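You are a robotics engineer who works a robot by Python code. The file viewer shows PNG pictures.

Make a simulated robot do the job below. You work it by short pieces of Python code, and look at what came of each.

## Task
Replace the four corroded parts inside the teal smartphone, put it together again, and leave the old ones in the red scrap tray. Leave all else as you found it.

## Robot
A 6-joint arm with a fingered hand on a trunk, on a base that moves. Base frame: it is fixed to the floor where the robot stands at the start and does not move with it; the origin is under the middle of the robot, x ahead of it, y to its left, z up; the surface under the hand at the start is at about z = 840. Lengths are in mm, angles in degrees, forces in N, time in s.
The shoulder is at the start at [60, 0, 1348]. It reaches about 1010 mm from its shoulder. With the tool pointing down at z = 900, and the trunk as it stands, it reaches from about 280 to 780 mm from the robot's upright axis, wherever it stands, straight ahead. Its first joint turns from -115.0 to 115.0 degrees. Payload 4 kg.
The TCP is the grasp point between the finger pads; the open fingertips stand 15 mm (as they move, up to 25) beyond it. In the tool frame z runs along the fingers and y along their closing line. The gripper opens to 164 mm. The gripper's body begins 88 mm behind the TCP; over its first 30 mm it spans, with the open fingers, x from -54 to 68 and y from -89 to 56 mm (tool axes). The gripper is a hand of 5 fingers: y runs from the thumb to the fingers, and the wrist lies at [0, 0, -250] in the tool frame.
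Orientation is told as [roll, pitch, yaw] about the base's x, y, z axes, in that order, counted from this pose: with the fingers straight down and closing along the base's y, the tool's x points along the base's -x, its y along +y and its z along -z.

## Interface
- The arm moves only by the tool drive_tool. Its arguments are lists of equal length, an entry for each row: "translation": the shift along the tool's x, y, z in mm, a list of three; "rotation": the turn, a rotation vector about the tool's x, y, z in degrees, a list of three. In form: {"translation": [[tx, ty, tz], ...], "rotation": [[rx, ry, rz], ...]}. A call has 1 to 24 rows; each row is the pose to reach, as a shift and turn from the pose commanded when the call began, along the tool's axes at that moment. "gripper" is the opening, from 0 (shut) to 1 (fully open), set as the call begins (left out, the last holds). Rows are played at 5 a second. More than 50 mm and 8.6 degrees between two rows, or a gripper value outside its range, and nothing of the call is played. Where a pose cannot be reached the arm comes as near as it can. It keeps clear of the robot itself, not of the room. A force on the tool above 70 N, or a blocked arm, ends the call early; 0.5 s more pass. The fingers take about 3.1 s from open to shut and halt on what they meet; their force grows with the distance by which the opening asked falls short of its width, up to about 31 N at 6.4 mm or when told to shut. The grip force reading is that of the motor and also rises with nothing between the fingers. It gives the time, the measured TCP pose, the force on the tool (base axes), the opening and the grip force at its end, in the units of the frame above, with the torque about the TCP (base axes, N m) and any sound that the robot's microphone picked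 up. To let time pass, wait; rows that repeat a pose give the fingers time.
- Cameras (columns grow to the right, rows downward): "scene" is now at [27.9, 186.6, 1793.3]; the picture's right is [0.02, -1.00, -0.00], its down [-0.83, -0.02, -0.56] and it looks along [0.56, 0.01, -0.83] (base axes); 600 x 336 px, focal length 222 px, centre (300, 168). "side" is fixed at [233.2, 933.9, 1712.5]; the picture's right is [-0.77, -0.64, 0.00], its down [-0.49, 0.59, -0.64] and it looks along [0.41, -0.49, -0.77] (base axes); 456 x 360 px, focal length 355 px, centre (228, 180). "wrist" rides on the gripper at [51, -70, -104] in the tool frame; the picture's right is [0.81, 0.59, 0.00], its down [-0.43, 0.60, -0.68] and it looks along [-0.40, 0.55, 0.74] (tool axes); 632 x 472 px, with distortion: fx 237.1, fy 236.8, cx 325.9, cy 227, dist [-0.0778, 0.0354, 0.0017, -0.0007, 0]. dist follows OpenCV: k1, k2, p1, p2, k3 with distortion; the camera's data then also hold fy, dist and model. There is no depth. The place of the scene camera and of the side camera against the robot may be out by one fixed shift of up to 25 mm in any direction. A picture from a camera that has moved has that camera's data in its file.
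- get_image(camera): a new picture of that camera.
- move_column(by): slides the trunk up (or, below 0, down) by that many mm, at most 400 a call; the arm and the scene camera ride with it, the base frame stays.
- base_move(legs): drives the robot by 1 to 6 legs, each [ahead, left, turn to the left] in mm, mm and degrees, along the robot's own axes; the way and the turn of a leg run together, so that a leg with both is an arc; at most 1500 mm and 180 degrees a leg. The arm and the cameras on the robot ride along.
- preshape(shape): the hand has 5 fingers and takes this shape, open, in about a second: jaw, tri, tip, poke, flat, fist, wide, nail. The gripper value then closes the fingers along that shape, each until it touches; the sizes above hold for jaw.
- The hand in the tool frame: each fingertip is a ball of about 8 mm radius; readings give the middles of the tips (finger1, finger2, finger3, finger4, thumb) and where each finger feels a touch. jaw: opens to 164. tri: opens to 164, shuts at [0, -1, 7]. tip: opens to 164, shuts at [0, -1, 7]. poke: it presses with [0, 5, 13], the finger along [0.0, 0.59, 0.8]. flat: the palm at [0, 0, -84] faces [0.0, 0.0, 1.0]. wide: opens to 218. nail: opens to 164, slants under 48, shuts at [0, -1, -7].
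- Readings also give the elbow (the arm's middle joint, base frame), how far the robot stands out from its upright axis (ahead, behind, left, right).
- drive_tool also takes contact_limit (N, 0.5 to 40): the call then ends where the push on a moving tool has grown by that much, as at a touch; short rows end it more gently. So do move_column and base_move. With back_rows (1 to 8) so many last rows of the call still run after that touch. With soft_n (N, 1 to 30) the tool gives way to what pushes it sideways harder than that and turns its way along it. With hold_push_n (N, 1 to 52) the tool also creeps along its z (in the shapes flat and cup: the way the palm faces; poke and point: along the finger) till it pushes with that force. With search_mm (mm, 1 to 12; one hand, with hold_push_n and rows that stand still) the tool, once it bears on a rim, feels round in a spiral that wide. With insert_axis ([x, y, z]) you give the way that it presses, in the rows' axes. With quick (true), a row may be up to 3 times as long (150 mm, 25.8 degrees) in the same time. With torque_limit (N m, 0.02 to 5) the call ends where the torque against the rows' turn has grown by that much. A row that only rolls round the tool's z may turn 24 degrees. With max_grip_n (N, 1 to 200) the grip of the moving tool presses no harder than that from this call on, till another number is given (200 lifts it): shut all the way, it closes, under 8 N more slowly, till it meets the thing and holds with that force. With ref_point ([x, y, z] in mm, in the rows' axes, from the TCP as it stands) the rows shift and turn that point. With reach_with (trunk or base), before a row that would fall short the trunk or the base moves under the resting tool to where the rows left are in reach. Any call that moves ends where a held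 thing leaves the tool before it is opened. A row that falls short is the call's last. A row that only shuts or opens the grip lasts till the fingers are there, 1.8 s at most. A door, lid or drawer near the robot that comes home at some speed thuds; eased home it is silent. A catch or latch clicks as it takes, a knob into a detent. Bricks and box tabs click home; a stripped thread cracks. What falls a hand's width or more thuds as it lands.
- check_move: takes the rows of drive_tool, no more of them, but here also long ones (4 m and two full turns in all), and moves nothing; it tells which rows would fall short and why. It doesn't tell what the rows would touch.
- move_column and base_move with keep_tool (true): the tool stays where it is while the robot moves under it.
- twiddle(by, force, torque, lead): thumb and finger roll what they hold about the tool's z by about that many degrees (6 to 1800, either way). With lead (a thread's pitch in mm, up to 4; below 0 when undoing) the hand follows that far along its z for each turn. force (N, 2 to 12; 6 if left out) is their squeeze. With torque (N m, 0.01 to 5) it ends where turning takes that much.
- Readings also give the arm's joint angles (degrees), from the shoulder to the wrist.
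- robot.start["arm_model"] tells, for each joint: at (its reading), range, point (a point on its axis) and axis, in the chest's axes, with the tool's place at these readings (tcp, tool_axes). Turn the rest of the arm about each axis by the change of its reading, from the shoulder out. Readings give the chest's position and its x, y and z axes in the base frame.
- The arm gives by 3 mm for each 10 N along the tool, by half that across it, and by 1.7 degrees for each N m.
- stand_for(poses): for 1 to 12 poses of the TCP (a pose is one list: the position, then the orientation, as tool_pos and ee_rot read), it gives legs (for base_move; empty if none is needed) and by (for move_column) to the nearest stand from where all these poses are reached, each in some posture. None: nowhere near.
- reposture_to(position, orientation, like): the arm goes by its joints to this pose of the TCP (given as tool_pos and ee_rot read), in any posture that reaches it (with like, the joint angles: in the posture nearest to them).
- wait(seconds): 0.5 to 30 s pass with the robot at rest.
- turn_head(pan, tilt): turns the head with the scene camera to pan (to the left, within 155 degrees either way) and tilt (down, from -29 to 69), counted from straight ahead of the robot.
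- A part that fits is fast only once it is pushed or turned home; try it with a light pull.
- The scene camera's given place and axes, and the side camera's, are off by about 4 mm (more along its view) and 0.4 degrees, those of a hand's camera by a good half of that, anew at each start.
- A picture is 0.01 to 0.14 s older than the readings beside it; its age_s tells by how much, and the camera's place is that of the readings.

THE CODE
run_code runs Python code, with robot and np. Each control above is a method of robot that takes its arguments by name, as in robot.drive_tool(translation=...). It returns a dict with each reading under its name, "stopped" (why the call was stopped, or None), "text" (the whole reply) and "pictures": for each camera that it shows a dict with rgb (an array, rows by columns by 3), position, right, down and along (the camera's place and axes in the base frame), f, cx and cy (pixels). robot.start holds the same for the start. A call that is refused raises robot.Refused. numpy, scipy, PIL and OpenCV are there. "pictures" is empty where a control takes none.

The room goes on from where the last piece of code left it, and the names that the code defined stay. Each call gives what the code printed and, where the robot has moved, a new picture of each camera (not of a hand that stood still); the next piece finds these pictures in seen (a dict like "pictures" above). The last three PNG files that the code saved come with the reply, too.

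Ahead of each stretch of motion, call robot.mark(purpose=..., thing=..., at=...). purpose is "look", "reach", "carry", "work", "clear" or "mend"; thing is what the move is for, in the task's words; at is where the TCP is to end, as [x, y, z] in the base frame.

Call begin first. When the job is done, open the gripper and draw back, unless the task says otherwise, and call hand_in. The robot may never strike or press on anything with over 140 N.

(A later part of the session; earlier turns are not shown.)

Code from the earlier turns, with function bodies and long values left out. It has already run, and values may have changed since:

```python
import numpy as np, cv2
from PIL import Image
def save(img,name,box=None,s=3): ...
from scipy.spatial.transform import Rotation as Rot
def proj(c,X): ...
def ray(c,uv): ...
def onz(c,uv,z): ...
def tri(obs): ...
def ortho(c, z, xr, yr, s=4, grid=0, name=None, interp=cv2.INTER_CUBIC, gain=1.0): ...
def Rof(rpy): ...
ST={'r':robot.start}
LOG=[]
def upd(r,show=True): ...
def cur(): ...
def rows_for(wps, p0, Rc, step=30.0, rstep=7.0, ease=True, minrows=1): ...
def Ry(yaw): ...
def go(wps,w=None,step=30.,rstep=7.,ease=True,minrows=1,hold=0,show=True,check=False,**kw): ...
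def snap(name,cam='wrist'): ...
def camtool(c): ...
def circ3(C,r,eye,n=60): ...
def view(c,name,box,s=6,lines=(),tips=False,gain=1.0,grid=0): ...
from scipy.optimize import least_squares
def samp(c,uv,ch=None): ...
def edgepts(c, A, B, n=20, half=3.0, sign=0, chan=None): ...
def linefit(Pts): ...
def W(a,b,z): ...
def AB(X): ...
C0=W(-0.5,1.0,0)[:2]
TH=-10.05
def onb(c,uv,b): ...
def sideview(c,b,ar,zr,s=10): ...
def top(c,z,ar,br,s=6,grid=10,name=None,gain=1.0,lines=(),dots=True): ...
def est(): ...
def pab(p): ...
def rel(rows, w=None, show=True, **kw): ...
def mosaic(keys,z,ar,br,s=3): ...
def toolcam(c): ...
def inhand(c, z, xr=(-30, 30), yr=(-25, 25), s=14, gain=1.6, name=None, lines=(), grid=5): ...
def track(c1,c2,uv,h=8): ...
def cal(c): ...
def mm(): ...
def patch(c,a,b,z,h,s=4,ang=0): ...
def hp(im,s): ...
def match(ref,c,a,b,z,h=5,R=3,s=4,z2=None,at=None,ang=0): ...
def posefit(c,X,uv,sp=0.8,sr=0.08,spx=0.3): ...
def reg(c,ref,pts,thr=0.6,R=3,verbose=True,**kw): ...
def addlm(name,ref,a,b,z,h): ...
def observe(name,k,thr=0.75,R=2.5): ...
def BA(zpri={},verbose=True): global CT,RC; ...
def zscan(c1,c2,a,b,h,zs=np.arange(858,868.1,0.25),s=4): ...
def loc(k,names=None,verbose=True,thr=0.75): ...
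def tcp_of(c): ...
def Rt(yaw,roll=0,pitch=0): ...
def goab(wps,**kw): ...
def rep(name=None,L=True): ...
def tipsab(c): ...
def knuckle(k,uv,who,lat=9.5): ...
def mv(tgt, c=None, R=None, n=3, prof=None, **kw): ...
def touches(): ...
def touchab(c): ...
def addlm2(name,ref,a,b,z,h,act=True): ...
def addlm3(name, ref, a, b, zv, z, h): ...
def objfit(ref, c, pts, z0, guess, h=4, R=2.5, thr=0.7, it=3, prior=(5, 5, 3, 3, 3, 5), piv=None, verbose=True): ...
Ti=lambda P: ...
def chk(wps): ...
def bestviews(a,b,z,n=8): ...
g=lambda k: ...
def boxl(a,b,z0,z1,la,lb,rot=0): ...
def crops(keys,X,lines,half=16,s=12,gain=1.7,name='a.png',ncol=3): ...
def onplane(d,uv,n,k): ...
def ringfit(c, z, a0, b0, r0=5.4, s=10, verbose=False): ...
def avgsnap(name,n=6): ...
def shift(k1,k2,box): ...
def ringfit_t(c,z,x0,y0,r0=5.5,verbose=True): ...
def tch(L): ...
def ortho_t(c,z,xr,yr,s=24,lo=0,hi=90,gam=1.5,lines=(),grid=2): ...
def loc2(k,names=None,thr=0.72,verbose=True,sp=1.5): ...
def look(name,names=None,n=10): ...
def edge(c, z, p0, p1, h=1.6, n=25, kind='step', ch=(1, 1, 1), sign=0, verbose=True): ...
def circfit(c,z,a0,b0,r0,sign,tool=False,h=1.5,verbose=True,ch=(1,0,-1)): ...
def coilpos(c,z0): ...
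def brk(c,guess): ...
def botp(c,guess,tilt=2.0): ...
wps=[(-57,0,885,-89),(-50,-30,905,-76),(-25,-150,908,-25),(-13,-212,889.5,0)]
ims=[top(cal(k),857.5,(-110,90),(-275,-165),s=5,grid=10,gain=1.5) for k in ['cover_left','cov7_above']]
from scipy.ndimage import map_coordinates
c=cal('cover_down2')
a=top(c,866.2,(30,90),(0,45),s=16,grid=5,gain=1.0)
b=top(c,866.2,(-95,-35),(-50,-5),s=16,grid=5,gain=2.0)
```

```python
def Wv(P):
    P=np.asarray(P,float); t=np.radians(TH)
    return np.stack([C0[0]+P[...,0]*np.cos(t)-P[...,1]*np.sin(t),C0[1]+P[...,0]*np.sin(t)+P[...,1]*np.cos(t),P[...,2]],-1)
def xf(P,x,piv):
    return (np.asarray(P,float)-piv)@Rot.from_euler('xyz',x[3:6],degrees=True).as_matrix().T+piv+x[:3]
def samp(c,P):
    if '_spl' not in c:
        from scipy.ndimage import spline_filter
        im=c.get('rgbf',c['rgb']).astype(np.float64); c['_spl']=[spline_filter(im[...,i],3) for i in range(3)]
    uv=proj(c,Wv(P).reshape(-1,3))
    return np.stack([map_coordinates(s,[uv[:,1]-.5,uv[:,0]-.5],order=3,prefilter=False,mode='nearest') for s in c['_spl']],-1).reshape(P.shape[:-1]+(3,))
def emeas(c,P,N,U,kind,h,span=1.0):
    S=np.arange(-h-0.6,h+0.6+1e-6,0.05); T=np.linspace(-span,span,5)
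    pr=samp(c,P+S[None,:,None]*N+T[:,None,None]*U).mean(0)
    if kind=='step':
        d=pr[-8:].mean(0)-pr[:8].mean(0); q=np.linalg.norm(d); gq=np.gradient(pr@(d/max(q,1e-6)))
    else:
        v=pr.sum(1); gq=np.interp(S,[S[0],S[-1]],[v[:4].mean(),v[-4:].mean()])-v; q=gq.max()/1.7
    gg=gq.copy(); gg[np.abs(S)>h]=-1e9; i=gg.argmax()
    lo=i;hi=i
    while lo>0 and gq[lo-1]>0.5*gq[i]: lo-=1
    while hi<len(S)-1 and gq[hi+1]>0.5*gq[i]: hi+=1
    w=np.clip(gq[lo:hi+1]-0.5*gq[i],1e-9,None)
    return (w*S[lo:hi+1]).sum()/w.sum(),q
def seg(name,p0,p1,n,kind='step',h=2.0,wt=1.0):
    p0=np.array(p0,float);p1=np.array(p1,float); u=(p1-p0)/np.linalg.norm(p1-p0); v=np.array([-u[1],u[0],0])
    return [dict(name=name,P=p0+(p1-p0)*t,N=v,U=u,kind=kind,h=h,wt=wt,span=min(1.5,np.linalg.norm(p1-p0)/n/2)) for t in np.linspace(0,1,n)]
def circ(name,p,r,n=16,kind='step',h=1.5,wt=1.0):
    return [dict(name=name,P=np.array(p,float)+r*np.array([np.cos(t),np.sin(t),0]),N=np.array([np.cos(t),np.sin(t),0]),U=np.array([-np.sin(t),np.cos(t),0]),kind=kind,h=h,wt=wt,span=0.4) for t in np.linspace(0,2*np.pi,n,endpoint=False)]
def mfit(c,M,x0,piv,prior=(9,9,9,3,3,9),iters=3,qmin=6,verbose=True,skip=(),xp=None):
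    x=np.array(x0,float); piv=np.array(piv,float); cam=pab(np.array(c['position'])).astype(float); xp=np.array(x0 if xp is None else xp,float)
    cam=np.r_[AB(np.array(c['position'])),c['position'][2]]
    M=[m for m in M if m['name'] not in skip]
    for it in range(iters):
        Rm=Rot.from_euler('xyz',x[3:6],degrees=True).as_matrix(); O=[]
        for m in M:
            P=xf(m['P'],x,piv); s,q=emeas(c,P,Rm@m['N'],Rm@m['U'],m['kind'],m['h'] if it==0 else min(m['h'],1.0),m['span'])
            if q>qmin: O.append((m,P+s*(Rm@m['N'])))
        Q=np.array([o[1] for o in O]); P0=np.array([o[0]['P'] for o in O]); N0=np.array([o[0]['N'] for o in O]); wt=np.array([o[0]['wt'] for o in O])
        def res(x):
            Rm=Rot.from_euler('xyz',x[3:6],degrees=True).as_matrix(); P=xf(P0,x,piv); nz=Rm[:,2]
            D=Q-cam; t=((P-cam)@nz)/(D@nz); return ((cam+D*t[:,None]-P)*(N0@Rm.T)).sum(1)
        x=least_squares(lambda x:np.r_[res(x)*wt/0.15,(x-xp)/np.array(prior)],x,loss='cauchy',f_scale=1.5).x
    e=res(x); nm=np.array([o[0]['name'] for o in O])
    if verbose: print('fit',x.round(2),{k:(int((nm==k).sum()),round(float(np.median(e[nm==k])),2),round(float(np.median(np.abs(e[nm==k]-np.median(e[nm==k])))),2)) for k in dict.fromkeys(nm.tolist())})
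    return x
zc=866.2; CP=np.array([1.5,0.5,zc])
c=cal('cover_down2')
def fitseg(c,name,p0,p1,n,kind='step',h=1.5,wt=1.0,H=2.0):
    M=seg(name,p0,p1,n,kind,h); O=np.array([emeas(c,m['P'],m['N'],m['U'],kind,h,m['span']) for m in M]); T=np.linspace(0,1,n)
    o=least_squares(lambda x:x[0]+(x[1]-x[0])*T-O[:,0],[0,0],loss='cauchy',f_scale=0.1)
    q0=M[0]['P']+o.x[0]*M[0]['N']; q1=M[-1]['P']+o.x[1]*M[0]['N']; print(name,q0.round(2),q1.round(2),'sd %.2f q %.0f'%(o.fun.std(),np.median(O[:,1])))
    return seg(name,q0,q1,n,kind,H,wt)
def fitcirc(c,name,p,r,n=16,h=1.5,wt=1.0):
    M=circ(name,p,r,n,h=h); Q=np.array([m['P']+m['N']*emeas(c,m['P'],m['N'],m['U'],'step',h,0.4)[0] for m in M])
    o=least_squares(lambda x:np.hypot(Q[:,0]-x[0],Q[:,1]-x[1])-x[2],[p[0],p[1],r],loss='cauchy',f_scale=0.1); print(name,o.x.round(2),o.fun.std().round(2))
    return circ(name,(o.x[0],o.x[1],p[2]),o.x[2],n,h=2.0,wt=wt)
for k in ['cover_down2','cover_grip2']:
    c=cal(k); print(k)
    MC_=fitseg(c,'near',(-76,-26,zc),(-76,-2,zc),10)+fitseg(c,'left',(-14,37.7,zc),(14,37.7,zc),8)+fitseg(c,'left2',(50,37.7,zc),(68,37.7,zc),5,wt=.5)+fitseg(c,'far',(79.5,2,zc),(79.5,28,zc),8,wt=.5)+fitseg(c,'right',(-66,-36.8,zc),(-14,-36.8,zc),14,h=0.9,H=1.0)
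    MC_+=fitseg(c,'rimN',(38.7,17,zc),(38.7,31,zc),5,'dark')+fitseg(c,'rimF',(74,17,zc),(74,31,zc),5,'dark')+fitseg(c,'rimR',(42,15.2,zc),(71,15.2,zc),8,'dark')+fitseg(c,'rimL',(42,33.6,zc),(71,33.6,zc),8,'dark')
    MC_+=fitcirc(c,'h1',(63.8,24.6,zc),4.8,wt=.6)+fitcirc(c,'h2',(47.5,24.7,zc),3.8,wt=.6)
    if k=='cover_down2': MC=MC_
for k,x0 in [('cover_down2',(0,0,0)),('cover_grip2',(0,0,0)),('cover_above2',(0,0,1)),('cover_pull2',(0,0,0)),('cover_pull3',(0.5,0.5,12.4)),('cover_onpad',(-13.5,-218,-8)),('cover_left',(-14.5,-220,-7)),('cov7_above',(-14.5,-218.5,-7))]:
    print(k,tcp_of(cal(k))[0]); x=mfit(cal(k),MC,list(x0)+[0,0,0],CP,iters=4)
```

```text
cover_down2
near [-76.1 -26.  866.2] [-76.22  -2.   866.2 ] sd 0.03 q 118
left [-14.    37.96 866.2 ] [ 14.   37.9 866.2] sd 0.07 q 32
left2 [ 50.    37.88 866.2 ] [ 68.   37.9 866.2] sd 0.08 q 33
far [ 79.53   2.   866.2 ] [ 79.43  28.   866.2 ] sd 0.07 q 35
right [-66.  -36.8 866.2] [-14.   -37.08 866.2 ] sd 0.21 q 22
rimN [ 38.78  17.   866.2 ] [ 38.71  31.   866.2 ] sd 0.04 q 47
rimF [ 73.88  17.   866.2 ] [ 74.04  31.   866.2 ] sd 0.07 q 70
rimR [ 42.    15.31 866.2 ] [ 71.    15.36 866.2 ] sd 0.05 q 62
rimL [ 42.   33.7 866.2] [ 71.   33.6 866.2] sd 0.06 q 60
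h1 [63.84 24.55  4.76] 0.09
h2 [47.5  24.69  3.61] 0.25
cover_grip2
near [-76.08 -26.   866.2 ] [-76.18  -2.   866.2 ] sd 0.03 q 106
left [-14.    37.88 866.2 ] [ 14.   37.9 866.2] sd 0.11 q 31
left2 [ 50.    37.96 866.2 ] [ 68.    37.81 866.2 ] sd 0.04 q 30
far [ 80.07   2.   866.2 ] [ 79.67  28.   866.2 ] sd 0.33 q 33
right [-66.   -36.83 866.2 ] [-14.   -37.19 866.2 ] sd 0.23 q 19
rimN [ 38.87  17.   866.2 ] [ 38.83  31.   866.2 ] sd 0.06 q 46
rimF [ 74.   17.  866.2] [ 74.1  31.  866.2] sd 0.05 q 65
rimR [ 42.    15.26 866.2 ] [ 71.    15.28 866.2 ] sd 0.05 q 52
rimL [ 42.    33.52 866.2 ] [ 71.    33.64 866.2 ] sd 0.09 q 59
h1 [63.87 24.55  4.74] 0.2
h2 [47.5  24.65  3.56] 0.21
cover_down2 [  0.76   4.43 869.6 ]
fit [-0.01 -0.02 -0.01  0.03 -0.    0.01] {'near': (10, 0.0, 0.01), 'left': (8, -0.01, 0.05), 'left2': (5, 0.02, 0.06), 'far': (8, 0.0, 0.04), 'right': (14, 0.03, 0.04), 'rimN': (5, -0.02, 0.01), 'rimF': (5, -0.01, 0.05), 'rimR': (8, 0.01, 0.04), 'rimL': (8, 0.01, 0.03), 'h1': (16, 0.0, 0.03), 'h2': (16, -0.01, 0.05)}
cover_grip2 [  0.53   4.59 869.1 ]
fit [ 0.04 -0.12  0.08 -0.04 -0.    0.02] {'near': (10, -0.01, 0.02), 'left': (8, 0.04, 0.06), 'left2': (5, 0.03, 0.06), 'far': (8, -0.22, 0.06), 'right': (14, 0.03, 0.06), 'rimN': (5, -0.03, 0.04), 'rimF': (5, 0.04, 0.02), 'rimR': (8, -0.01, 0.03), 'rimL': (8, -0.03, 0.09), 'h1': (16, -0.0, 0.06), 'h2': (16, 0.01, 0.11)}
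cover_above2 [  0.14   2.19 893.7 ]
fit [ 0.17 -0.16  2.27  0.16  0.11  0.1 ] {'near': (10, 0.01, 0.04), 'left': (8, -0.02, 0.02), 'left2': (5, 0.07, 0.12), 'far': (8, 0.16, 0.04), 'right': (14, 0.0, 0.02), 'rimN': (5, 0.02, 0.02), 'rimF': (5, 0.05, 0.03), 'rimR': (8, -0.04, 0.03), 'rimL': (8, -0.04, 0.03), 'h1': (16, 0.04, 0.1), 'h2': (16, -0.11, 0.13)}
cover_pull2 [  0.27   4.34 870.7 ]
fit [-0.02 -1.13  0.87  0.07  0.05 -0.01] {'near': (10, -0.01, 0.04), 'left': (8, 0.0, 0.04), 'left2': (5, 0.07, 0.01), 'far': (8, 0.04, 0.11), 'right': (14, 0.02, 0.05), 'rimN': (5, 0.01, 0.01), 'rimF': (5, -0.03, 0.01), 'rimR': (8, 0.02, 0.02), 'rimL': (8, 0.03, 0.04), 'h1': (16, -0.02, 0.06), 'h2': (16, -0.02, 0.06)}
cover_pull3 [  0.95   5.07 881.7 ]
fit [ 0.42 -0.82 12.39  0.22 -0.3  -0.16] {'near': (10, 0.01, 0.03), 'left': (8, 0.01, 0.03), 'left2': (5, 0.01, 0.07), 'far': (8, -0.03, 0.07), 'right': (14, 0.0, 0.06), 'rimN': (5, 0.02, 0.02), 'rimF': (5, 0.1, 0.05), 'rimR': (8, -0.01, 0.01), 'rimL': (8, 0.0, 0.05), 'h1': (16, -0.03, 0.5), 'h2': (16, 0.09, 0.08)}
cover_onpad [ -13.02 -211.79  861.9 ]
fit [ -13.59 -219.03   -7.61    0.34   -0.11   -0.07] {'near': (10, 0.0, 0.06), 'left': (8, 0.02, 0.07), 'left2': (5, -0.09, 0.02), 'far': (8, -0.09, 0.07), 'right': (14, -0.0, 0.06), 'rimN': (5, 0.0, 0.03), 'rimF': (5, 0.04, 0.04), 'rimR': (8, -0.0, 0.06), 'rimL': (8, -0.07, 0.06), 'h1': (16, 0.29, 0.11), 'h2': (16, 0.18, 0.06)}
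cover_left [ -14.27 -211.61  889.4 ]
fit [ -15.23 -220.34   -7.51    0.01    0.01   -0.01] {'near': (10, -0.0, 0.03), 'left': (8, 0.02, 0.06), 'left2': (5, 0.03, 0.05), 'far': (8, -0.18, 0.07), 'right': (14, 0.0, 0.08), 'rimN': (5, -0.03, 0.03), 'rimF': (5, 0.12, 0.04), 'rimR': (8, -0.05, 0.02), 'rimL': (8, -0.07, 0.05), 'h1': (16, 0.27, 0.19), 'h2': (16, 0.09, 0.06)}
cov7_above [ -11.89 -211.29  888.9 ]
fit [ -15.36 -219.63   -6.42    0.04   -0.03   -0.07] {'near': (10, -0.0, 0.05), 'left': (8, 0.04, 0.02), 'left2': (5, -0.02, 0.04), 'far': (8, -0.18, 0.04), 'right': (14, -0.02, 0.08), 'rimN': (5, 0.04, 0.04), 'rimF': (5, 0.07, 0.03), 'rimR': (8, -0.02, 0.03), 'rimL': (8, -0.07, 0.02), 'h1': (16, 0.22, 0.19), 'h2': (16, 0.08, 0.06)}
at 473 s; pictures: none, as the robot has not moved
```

```python
robot.mark(purpose='reach',thing='back cover',at=W(-13.7,-213.8,863.6).tolist())
r=mv((-13.7,-213.8,863.6),R=Rt(0),prof=[(0.3,0.1),(0.7,0.35),(1,0.62),(1,0.85),(1,0.97),(1,1),(1,1),(1,1)])
c=avgsnap('cov7_low',10); c=cal('cov7_low')
x=mfit(c,MC,(-15.4,-219.6,-6.6,0,0,0),CP,iters=4)
print('tcp - cover centre',(tcp_of(c)[0]-CP-x[:3]).round(2), ST['r']['fingertips'])
```

```text
cmd d [ -1.81  -2.51 -25.3 ]
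t 475.7 pos [583.8, -124.3, 863.9] rot [0.3, -0.2, -10.0] F [-0.5, 0.1, 0.0] M [0.01, -0.01, -0.01] w 92.7 g 0.0 stop None
   > mean force: [-0.08, -0.36, -0.2]
   > joints allow a turn about the tool's z of: [280.0, -50.0]
fit [ -14.49 -220.41   -7.26    0.11   -0.09   -0.12] {'near': (10, 0.02, 0.02), 'left': (8, 0.03, 0.04), 'left2': (5, -0.04, 0.03), 'far': (8, -0.05, 0.03), 'right': (14, 0.01, 0.07), 'rimN': (5, 0.01, 0.01), 'rimF': (5, 0.02, 0.05), 'rimR': (8, 0.01, 0.04), 'rimL': (8, -0.06, 0.03), 'h1': (16, 0.26, 0.18), 'h2': (16, 0.18, 0.06)}
tcp - cover centre [-0.75  5.86  4.96] [[112.0, -36.7, -9.5], [31.9, 43.8, 7.3], [-32.4, 43.6, 7.5], [-111.1, -35.7, -8.9], [0.3, -54.4, 7.2]]
at 476 s; pictures: scene, wrist, side
```

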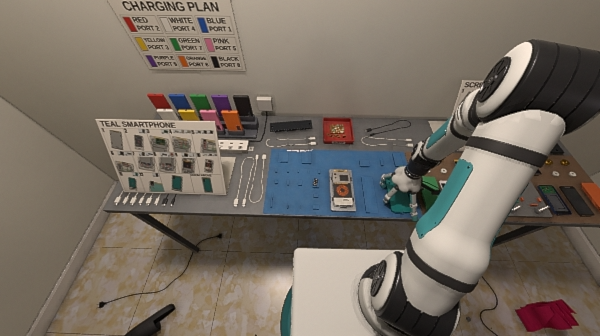

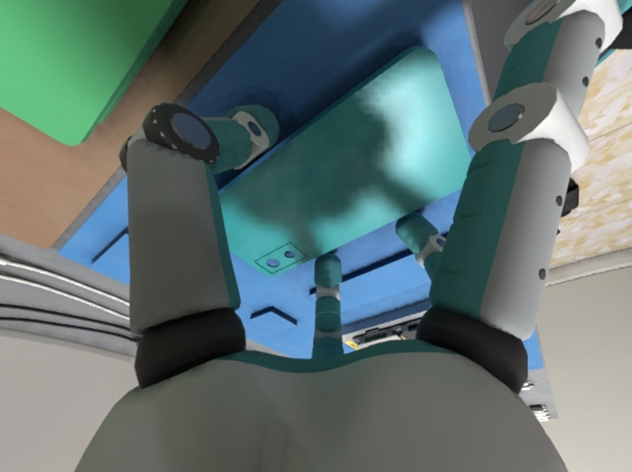

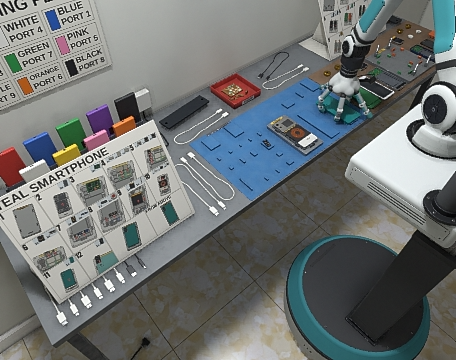

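```python
r=rel([(0,0,-1.3)]*7,w=66,max_grip_n=12)
c=avgsnap('cov7_grip',10); c=cal('cov7_grip')
x=mfit(c,MC,(-14.5,-220.4,-7.2,0,0,0),CP,iters=4)
print('tcp - cover centre',(tcp_of(c)[0]-CP-x[:3]).round(2), ST['r']['fingertips'])
```

```text
t 477.5 pos [584.3, -122.9, 861.7] rot [0.3, -0.2, -10.0] F [-0.3, 0.6, 0.3] M [-0.02, 0.03, 0.01] w 80.3 g 12.4 stop None
   > mean force: [0.07, -0.14, -0.08]
   > touch: [-, [28.1, 33.1, 5.8], [-26.7, 33.1, 5.6], -, [0.1, -42.8, 5.6]]
   > joints allow a turn about the tool's z of: [280.0, -50.0]
fit [ -14.12 -219.8    -6.08    0.82    0.39    1.11] {'near': (10, -0.1, 0.21), 'left': (8, 0.1, 0.02), 'left2': (5, -0.26, 0.05), 'far': (8, -0.23, 0.04), 'right': (14, -0.1, 0.16), 'rimN': (5, 0.26, 0.08), 'rimF': (5, 0.04, 0.03), 'rimR': (8, 0.2, 0.09), 'rimL': (8, -0.13, 0.04), 'h1': (16, 0.28, 0.12), 'h2': (16, 0.11, 0.15)}
tcp - cover centre [-0.87  6.71  1.58] [[93.6, -30.1, 3.1], [28.5, 38.5, 5.7], [-26.7, 39.5, 5.8], [-94.6, -31.5, 3.0], [-0.2, -48.1, 6.5]]
at 477 s; pictures: scene, wrist, side
```

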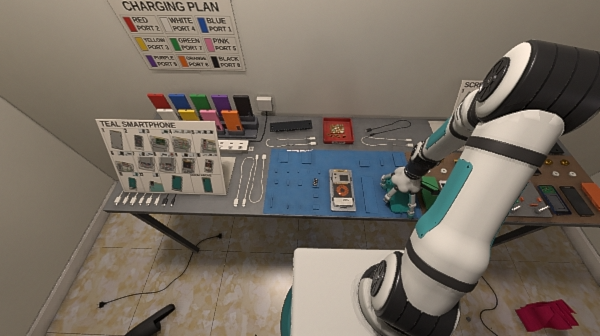

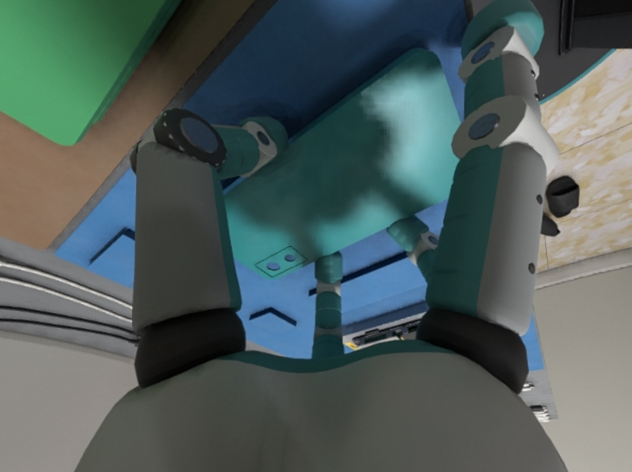

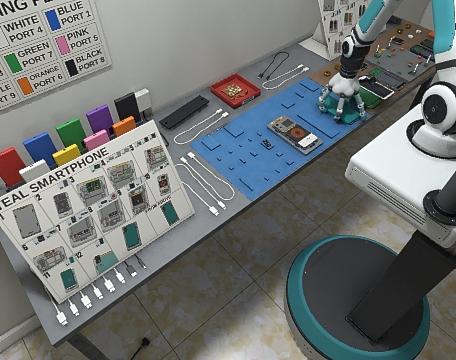

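```python
def overlay(c,M,x,piv,name,box=(200,30,490,290),s=5,gain=1.4):
    L=[]
    for k in dict.fromkeys(m['name'] for m in M):
        P=np.array([m['P'] for m in M if m['name']==k]); L.append(Wv(xf(P,np.array(x),np.array(piv))))
    return view(c,name,box,s,lines=L,gain=gain)
x=mfit(c,MC,x,CP,iters=4)
overlay(c,MC,x,CP,'t.png')
x2=mfit(c,MC,(-14.5,-220.4,-7.2,0,0,1),CP,iters=4,skip=('right',))
x3=mfit(c,MC,x,CP,iters=4,skip=('near',))
```

```text
fit [ -14.12 -219.8    -6.08    0.82    0.39    1.11] {'near': (10, -0.1, 0.21), 'left': (8, 0.1, 0.02), 'left2': (5, -0.26, 0.05), 'far': (8, -0.24, 0.05), 'right': (14, -0.1, 0.16), 'rimN': (5, 0.26, 0.08), 'rimF': (5, 0.04, 0.03), 'rimR': (8, 0.2, 0.09), 'rimL': (8, -0.13, 0.04), 'h1': (16, 0.28, 0.12), 'h2': (16, 0.11, 0.15)}
fit [ -14.19 -218.21   -7.08   -0.08   -0.47   -0.04] {'near': (10, 0.01, 0.04), 'left': (8, 0.02, 0.05), 'left2': (5, -0.01, 0.05), 'far': (8, -0.1, 0.04), 'rimN': (5, 0.04, 0.06), 'rimF': (5, 0.1, 0.02), 'rimR': (8, -0.02, 0.04), 'rimL': (8, -0.04, 0.06), 'h1': (16, 0.25, 0.13), 'h2': (16, 0.23, 0.12)}
fit [ -15.48 -220.63   -4.28   -0.48    0.46    0.95] {'left': (8, -0.02, 0.03), 'left2': (5, -0.12, 0.05), 'far': (8, -0.07, 0.12), 'right': (14, -0.03, 0.11), 'rimN': (5, 0.0, 0.05), 'rimF': (5, 0.01, 0.02), 'rimR': (8, 0.12, 0.07), 'rimL': (8, -0.08, 0.05), 'h1': (16, 0.25, 0.13), 'h2': (16, 0.17, 0.15)}
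at 477 s; pictures: t.png
```

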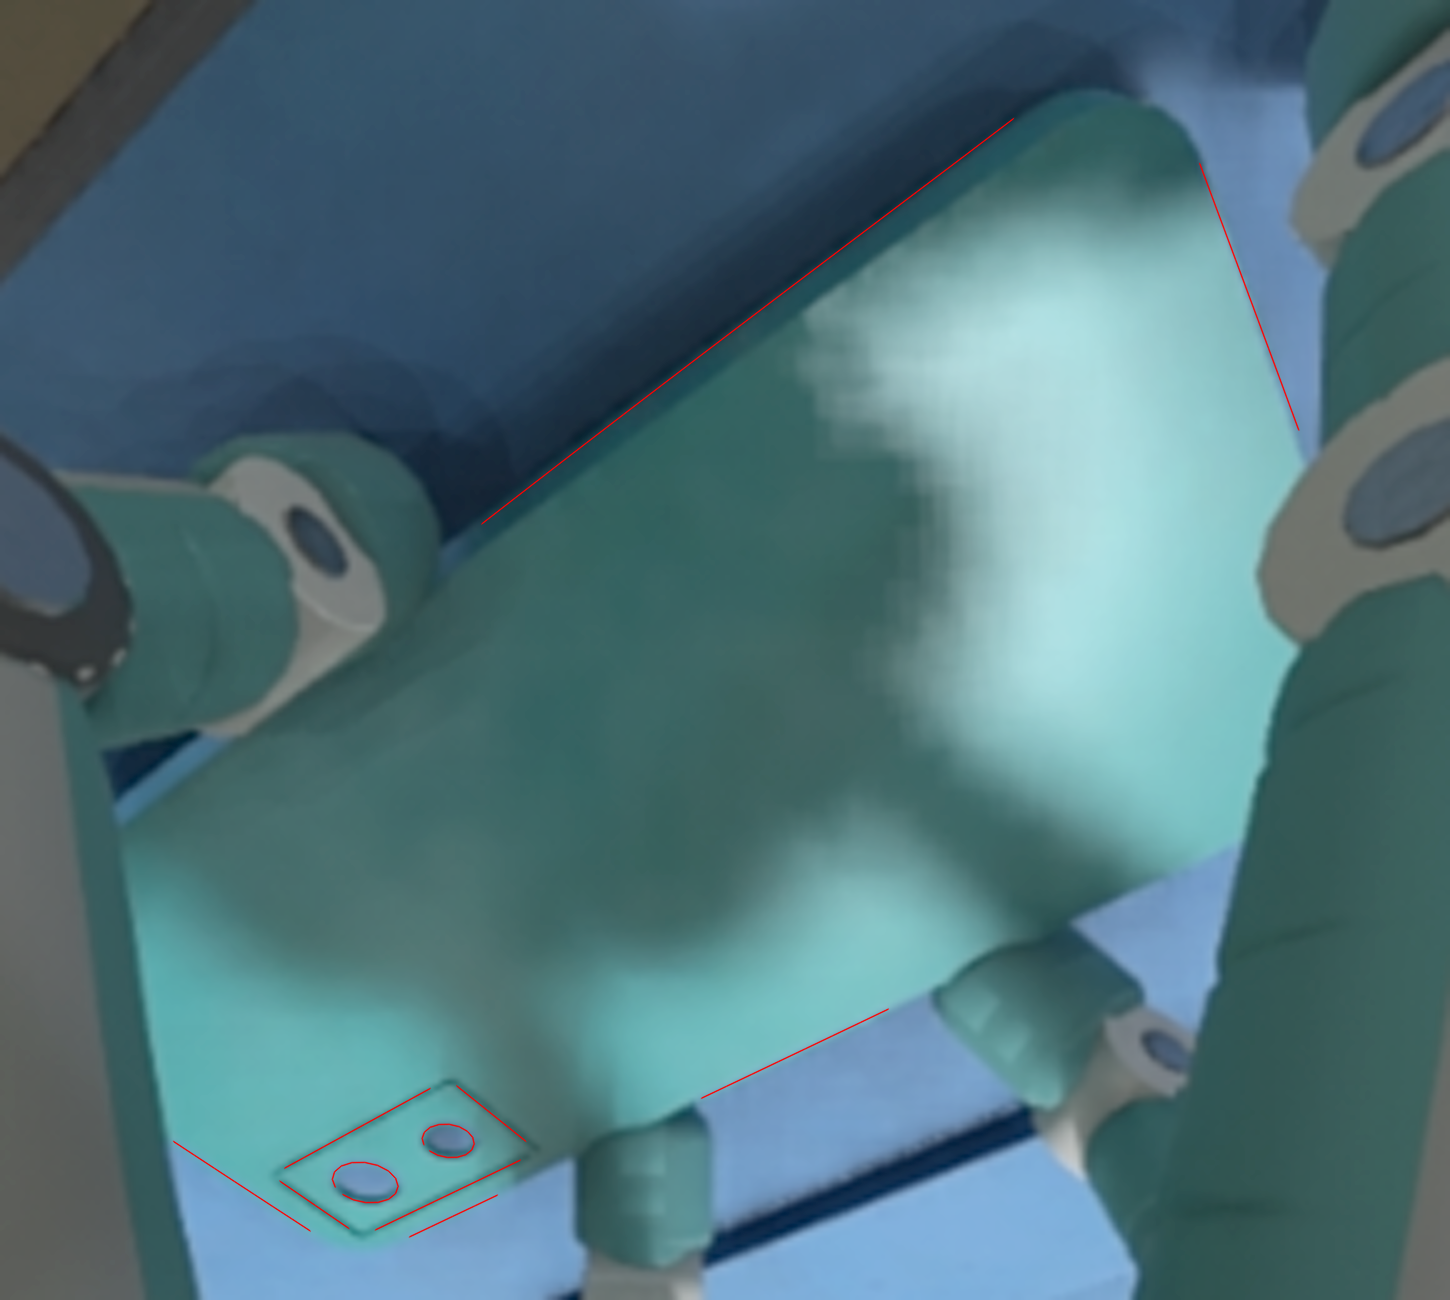

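```python
robot.mark(purpose='carry',thing='back cover',at=W(0.7,5.6,881).tolist())
p=mm()
wps=[(p[0],p[1],880,0),(-10,-170,895,0),(-1,-25,895,0),(0.7,5.6,891,0),(0.7,5.6,881,0)]
r=goab(wps,step=20,hold=3)
c=avgsnap('cov7_over',10); c=cal('cov7_over')
tp=tcp_of(c)[0]; x0=np.r_[tp-CP-(-0.8,5.1,2.8),0,-0.3,0]
x=mfit(c,MC,x0,CP,iters=4,skip=('right',)); x=mfit(c,MC,x,CP,iters=2)
print('tcp - cover centre',(tp-CP-x[:3]).round(2), ST['r']['fingertips'])
overlay(c,MC,x,CP,'t.png',box=(200,0,490,290))
```

```text
t 482.1 pos [634.6, 86.6, 881.9] rot [0.0, -0.1, -10.0] F [0.7, 0.8, -0.2] M [-0.03, -0.02, 0.0] w 80.3 g 12.0 stop None
   > mean force: [0.28, -0.05, -0.44]
   > touch: [-, [27.8, 31.6, 6.3], [-27.9, 31.2, 7.0], -, [0.4, -43.4, 7.4]]
   > joints allow a turn about the tool's z of: [250.0, -90.0]
fit [-1.06 -4.16 12.95 -0.07 -0.12 -0.02] {'near': (10, 0.0, 0.03), 'left': (8, -0.01, 0.04), 'left2': (5, 0.04, 0.06), 'far': (8, -0.07, 0.09), 'rimN': (5, 0.01, 0.04), 'rimF': (5, 0.06, 0.05), 'rimR': (8, 0.0, 0.02), 'rimL': (8, -0.03, 0.06), 'h1': (16, 0.13, 0.31), 'h2': (16, 0.06, 0.09)}
fit [-1.05 -4.1  12.95 -0.17 -0.13 -0.05] {'near': (10, 0.0, 0.02), 'left': (8, -0.01, 0.03), 'left2': (5, 0.07, 0.05), 'far': (8, -0.06, 0.07), 'right': (14, 0.01, 0.05), 'rimN': (5, 0.01, 0.05), 'rimF': (5, 0.06, 0.04), 'rimR': (8, -0.01, 0.02), 'rimL': (8, -0.02, 0.06), 'h1': (16, 0.14, 0.31), 'h2': (16, 0.06, 0.09)}
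tcp - cover centre [-0.97  6.08  2.75] [[89.3, -28.4, 5.1], [27.8, 37.8, 5.5], [-28.7, 37.9, 7.1], [-89.4, -29.2, 5.1], [-0.1, -49.0, 6.3]]
at 482 s; pictures: scene, wrist, side, t.png
```

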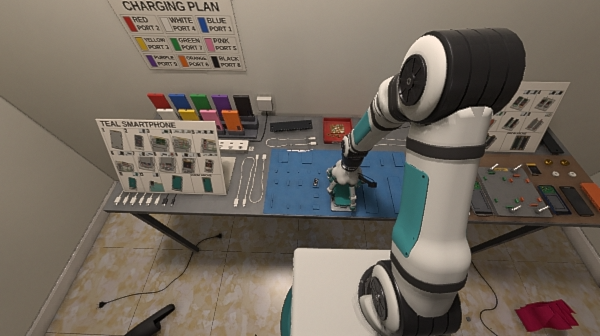

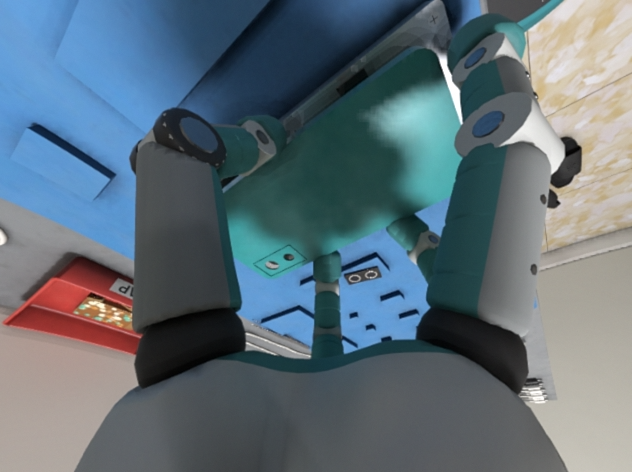

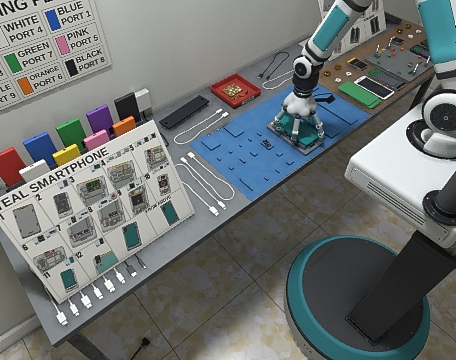

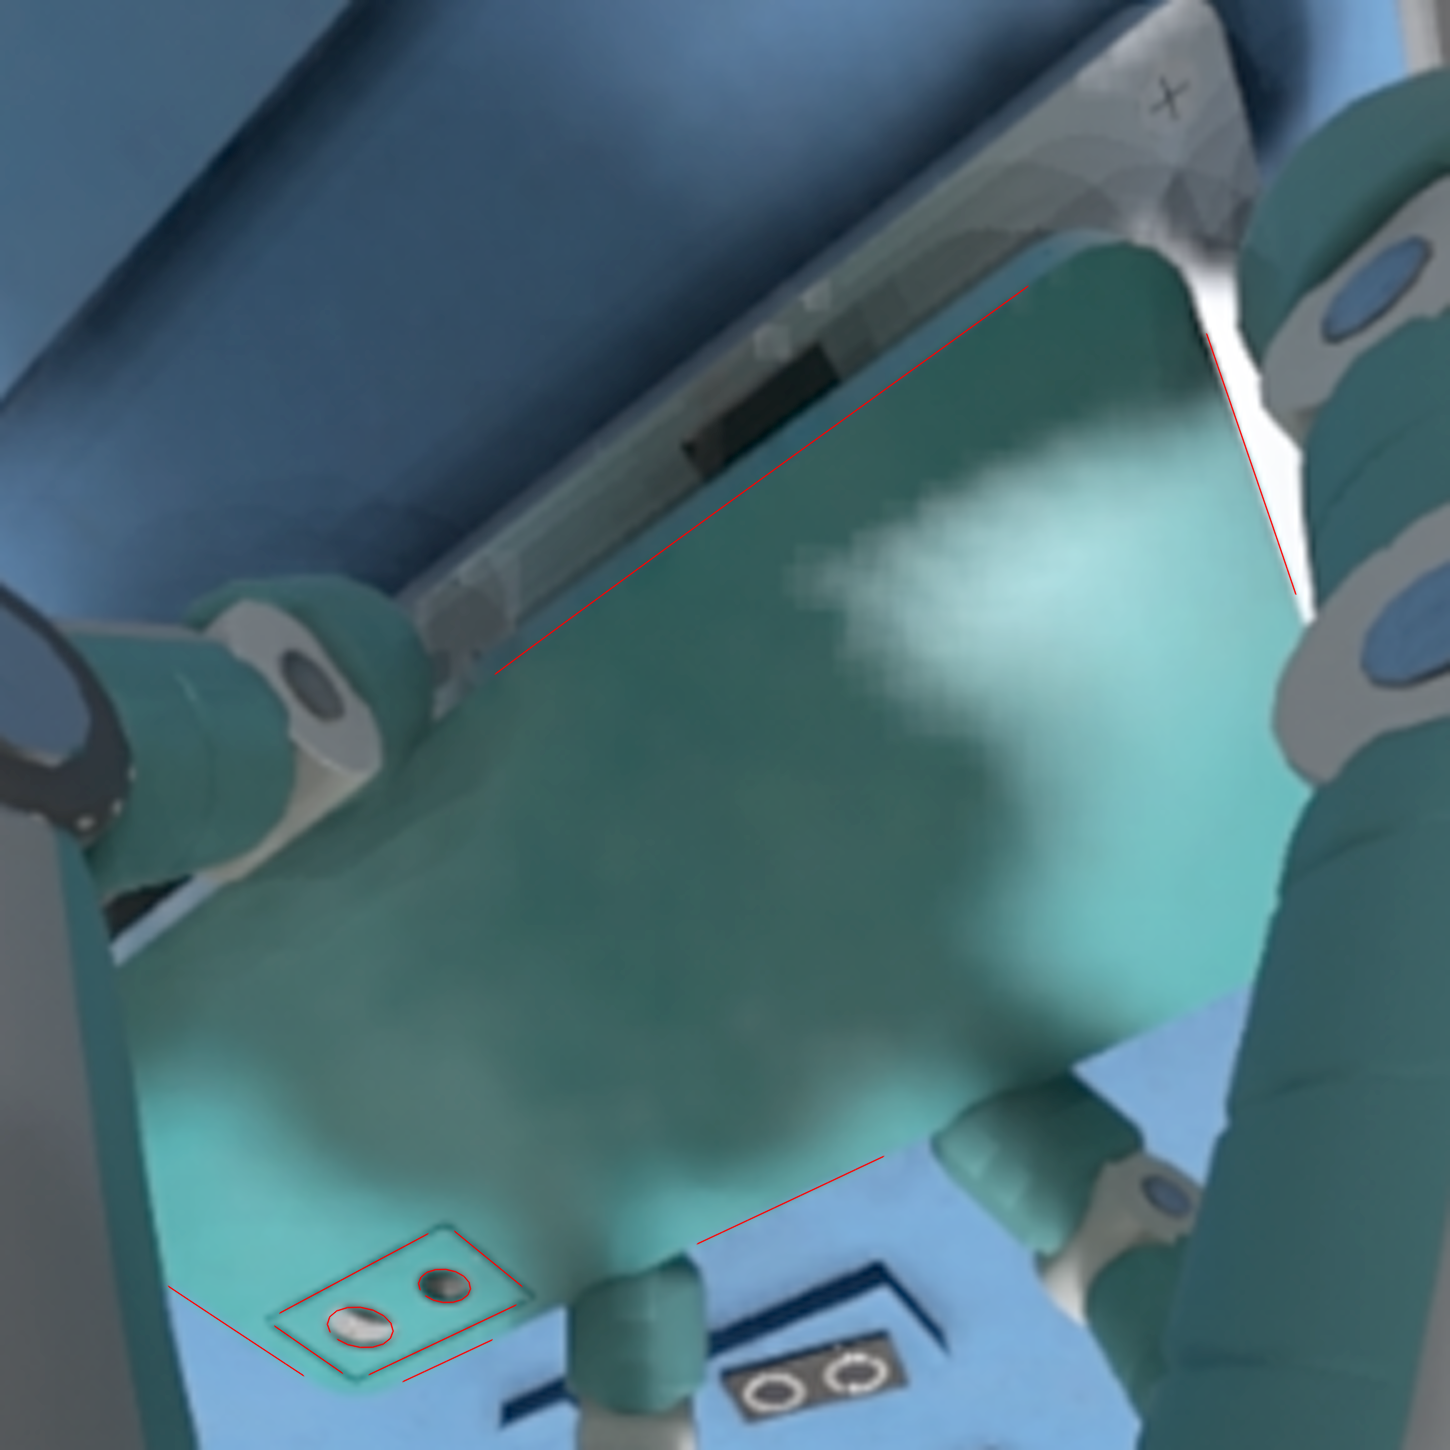

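```python
ims=[top(cal(k),853.8,(-100,70),(-56,-16),s=9,grid=5,gain=1.8) for k in ['cover_down2','cover_pull3','cov7_over']]
Image.fromarray(np.hstack(ims)).save('t.png')
ims=[top(cal(k),849,(-60,240),(-200,240),s=2,grid=20,gain=1.3) for k in ['cover_down2','cov7_over']]
Image.fromarray(np.hstack(ims)).save('t2.png')
```

```text
at 482 s; pictures: t.png, t2.png
```

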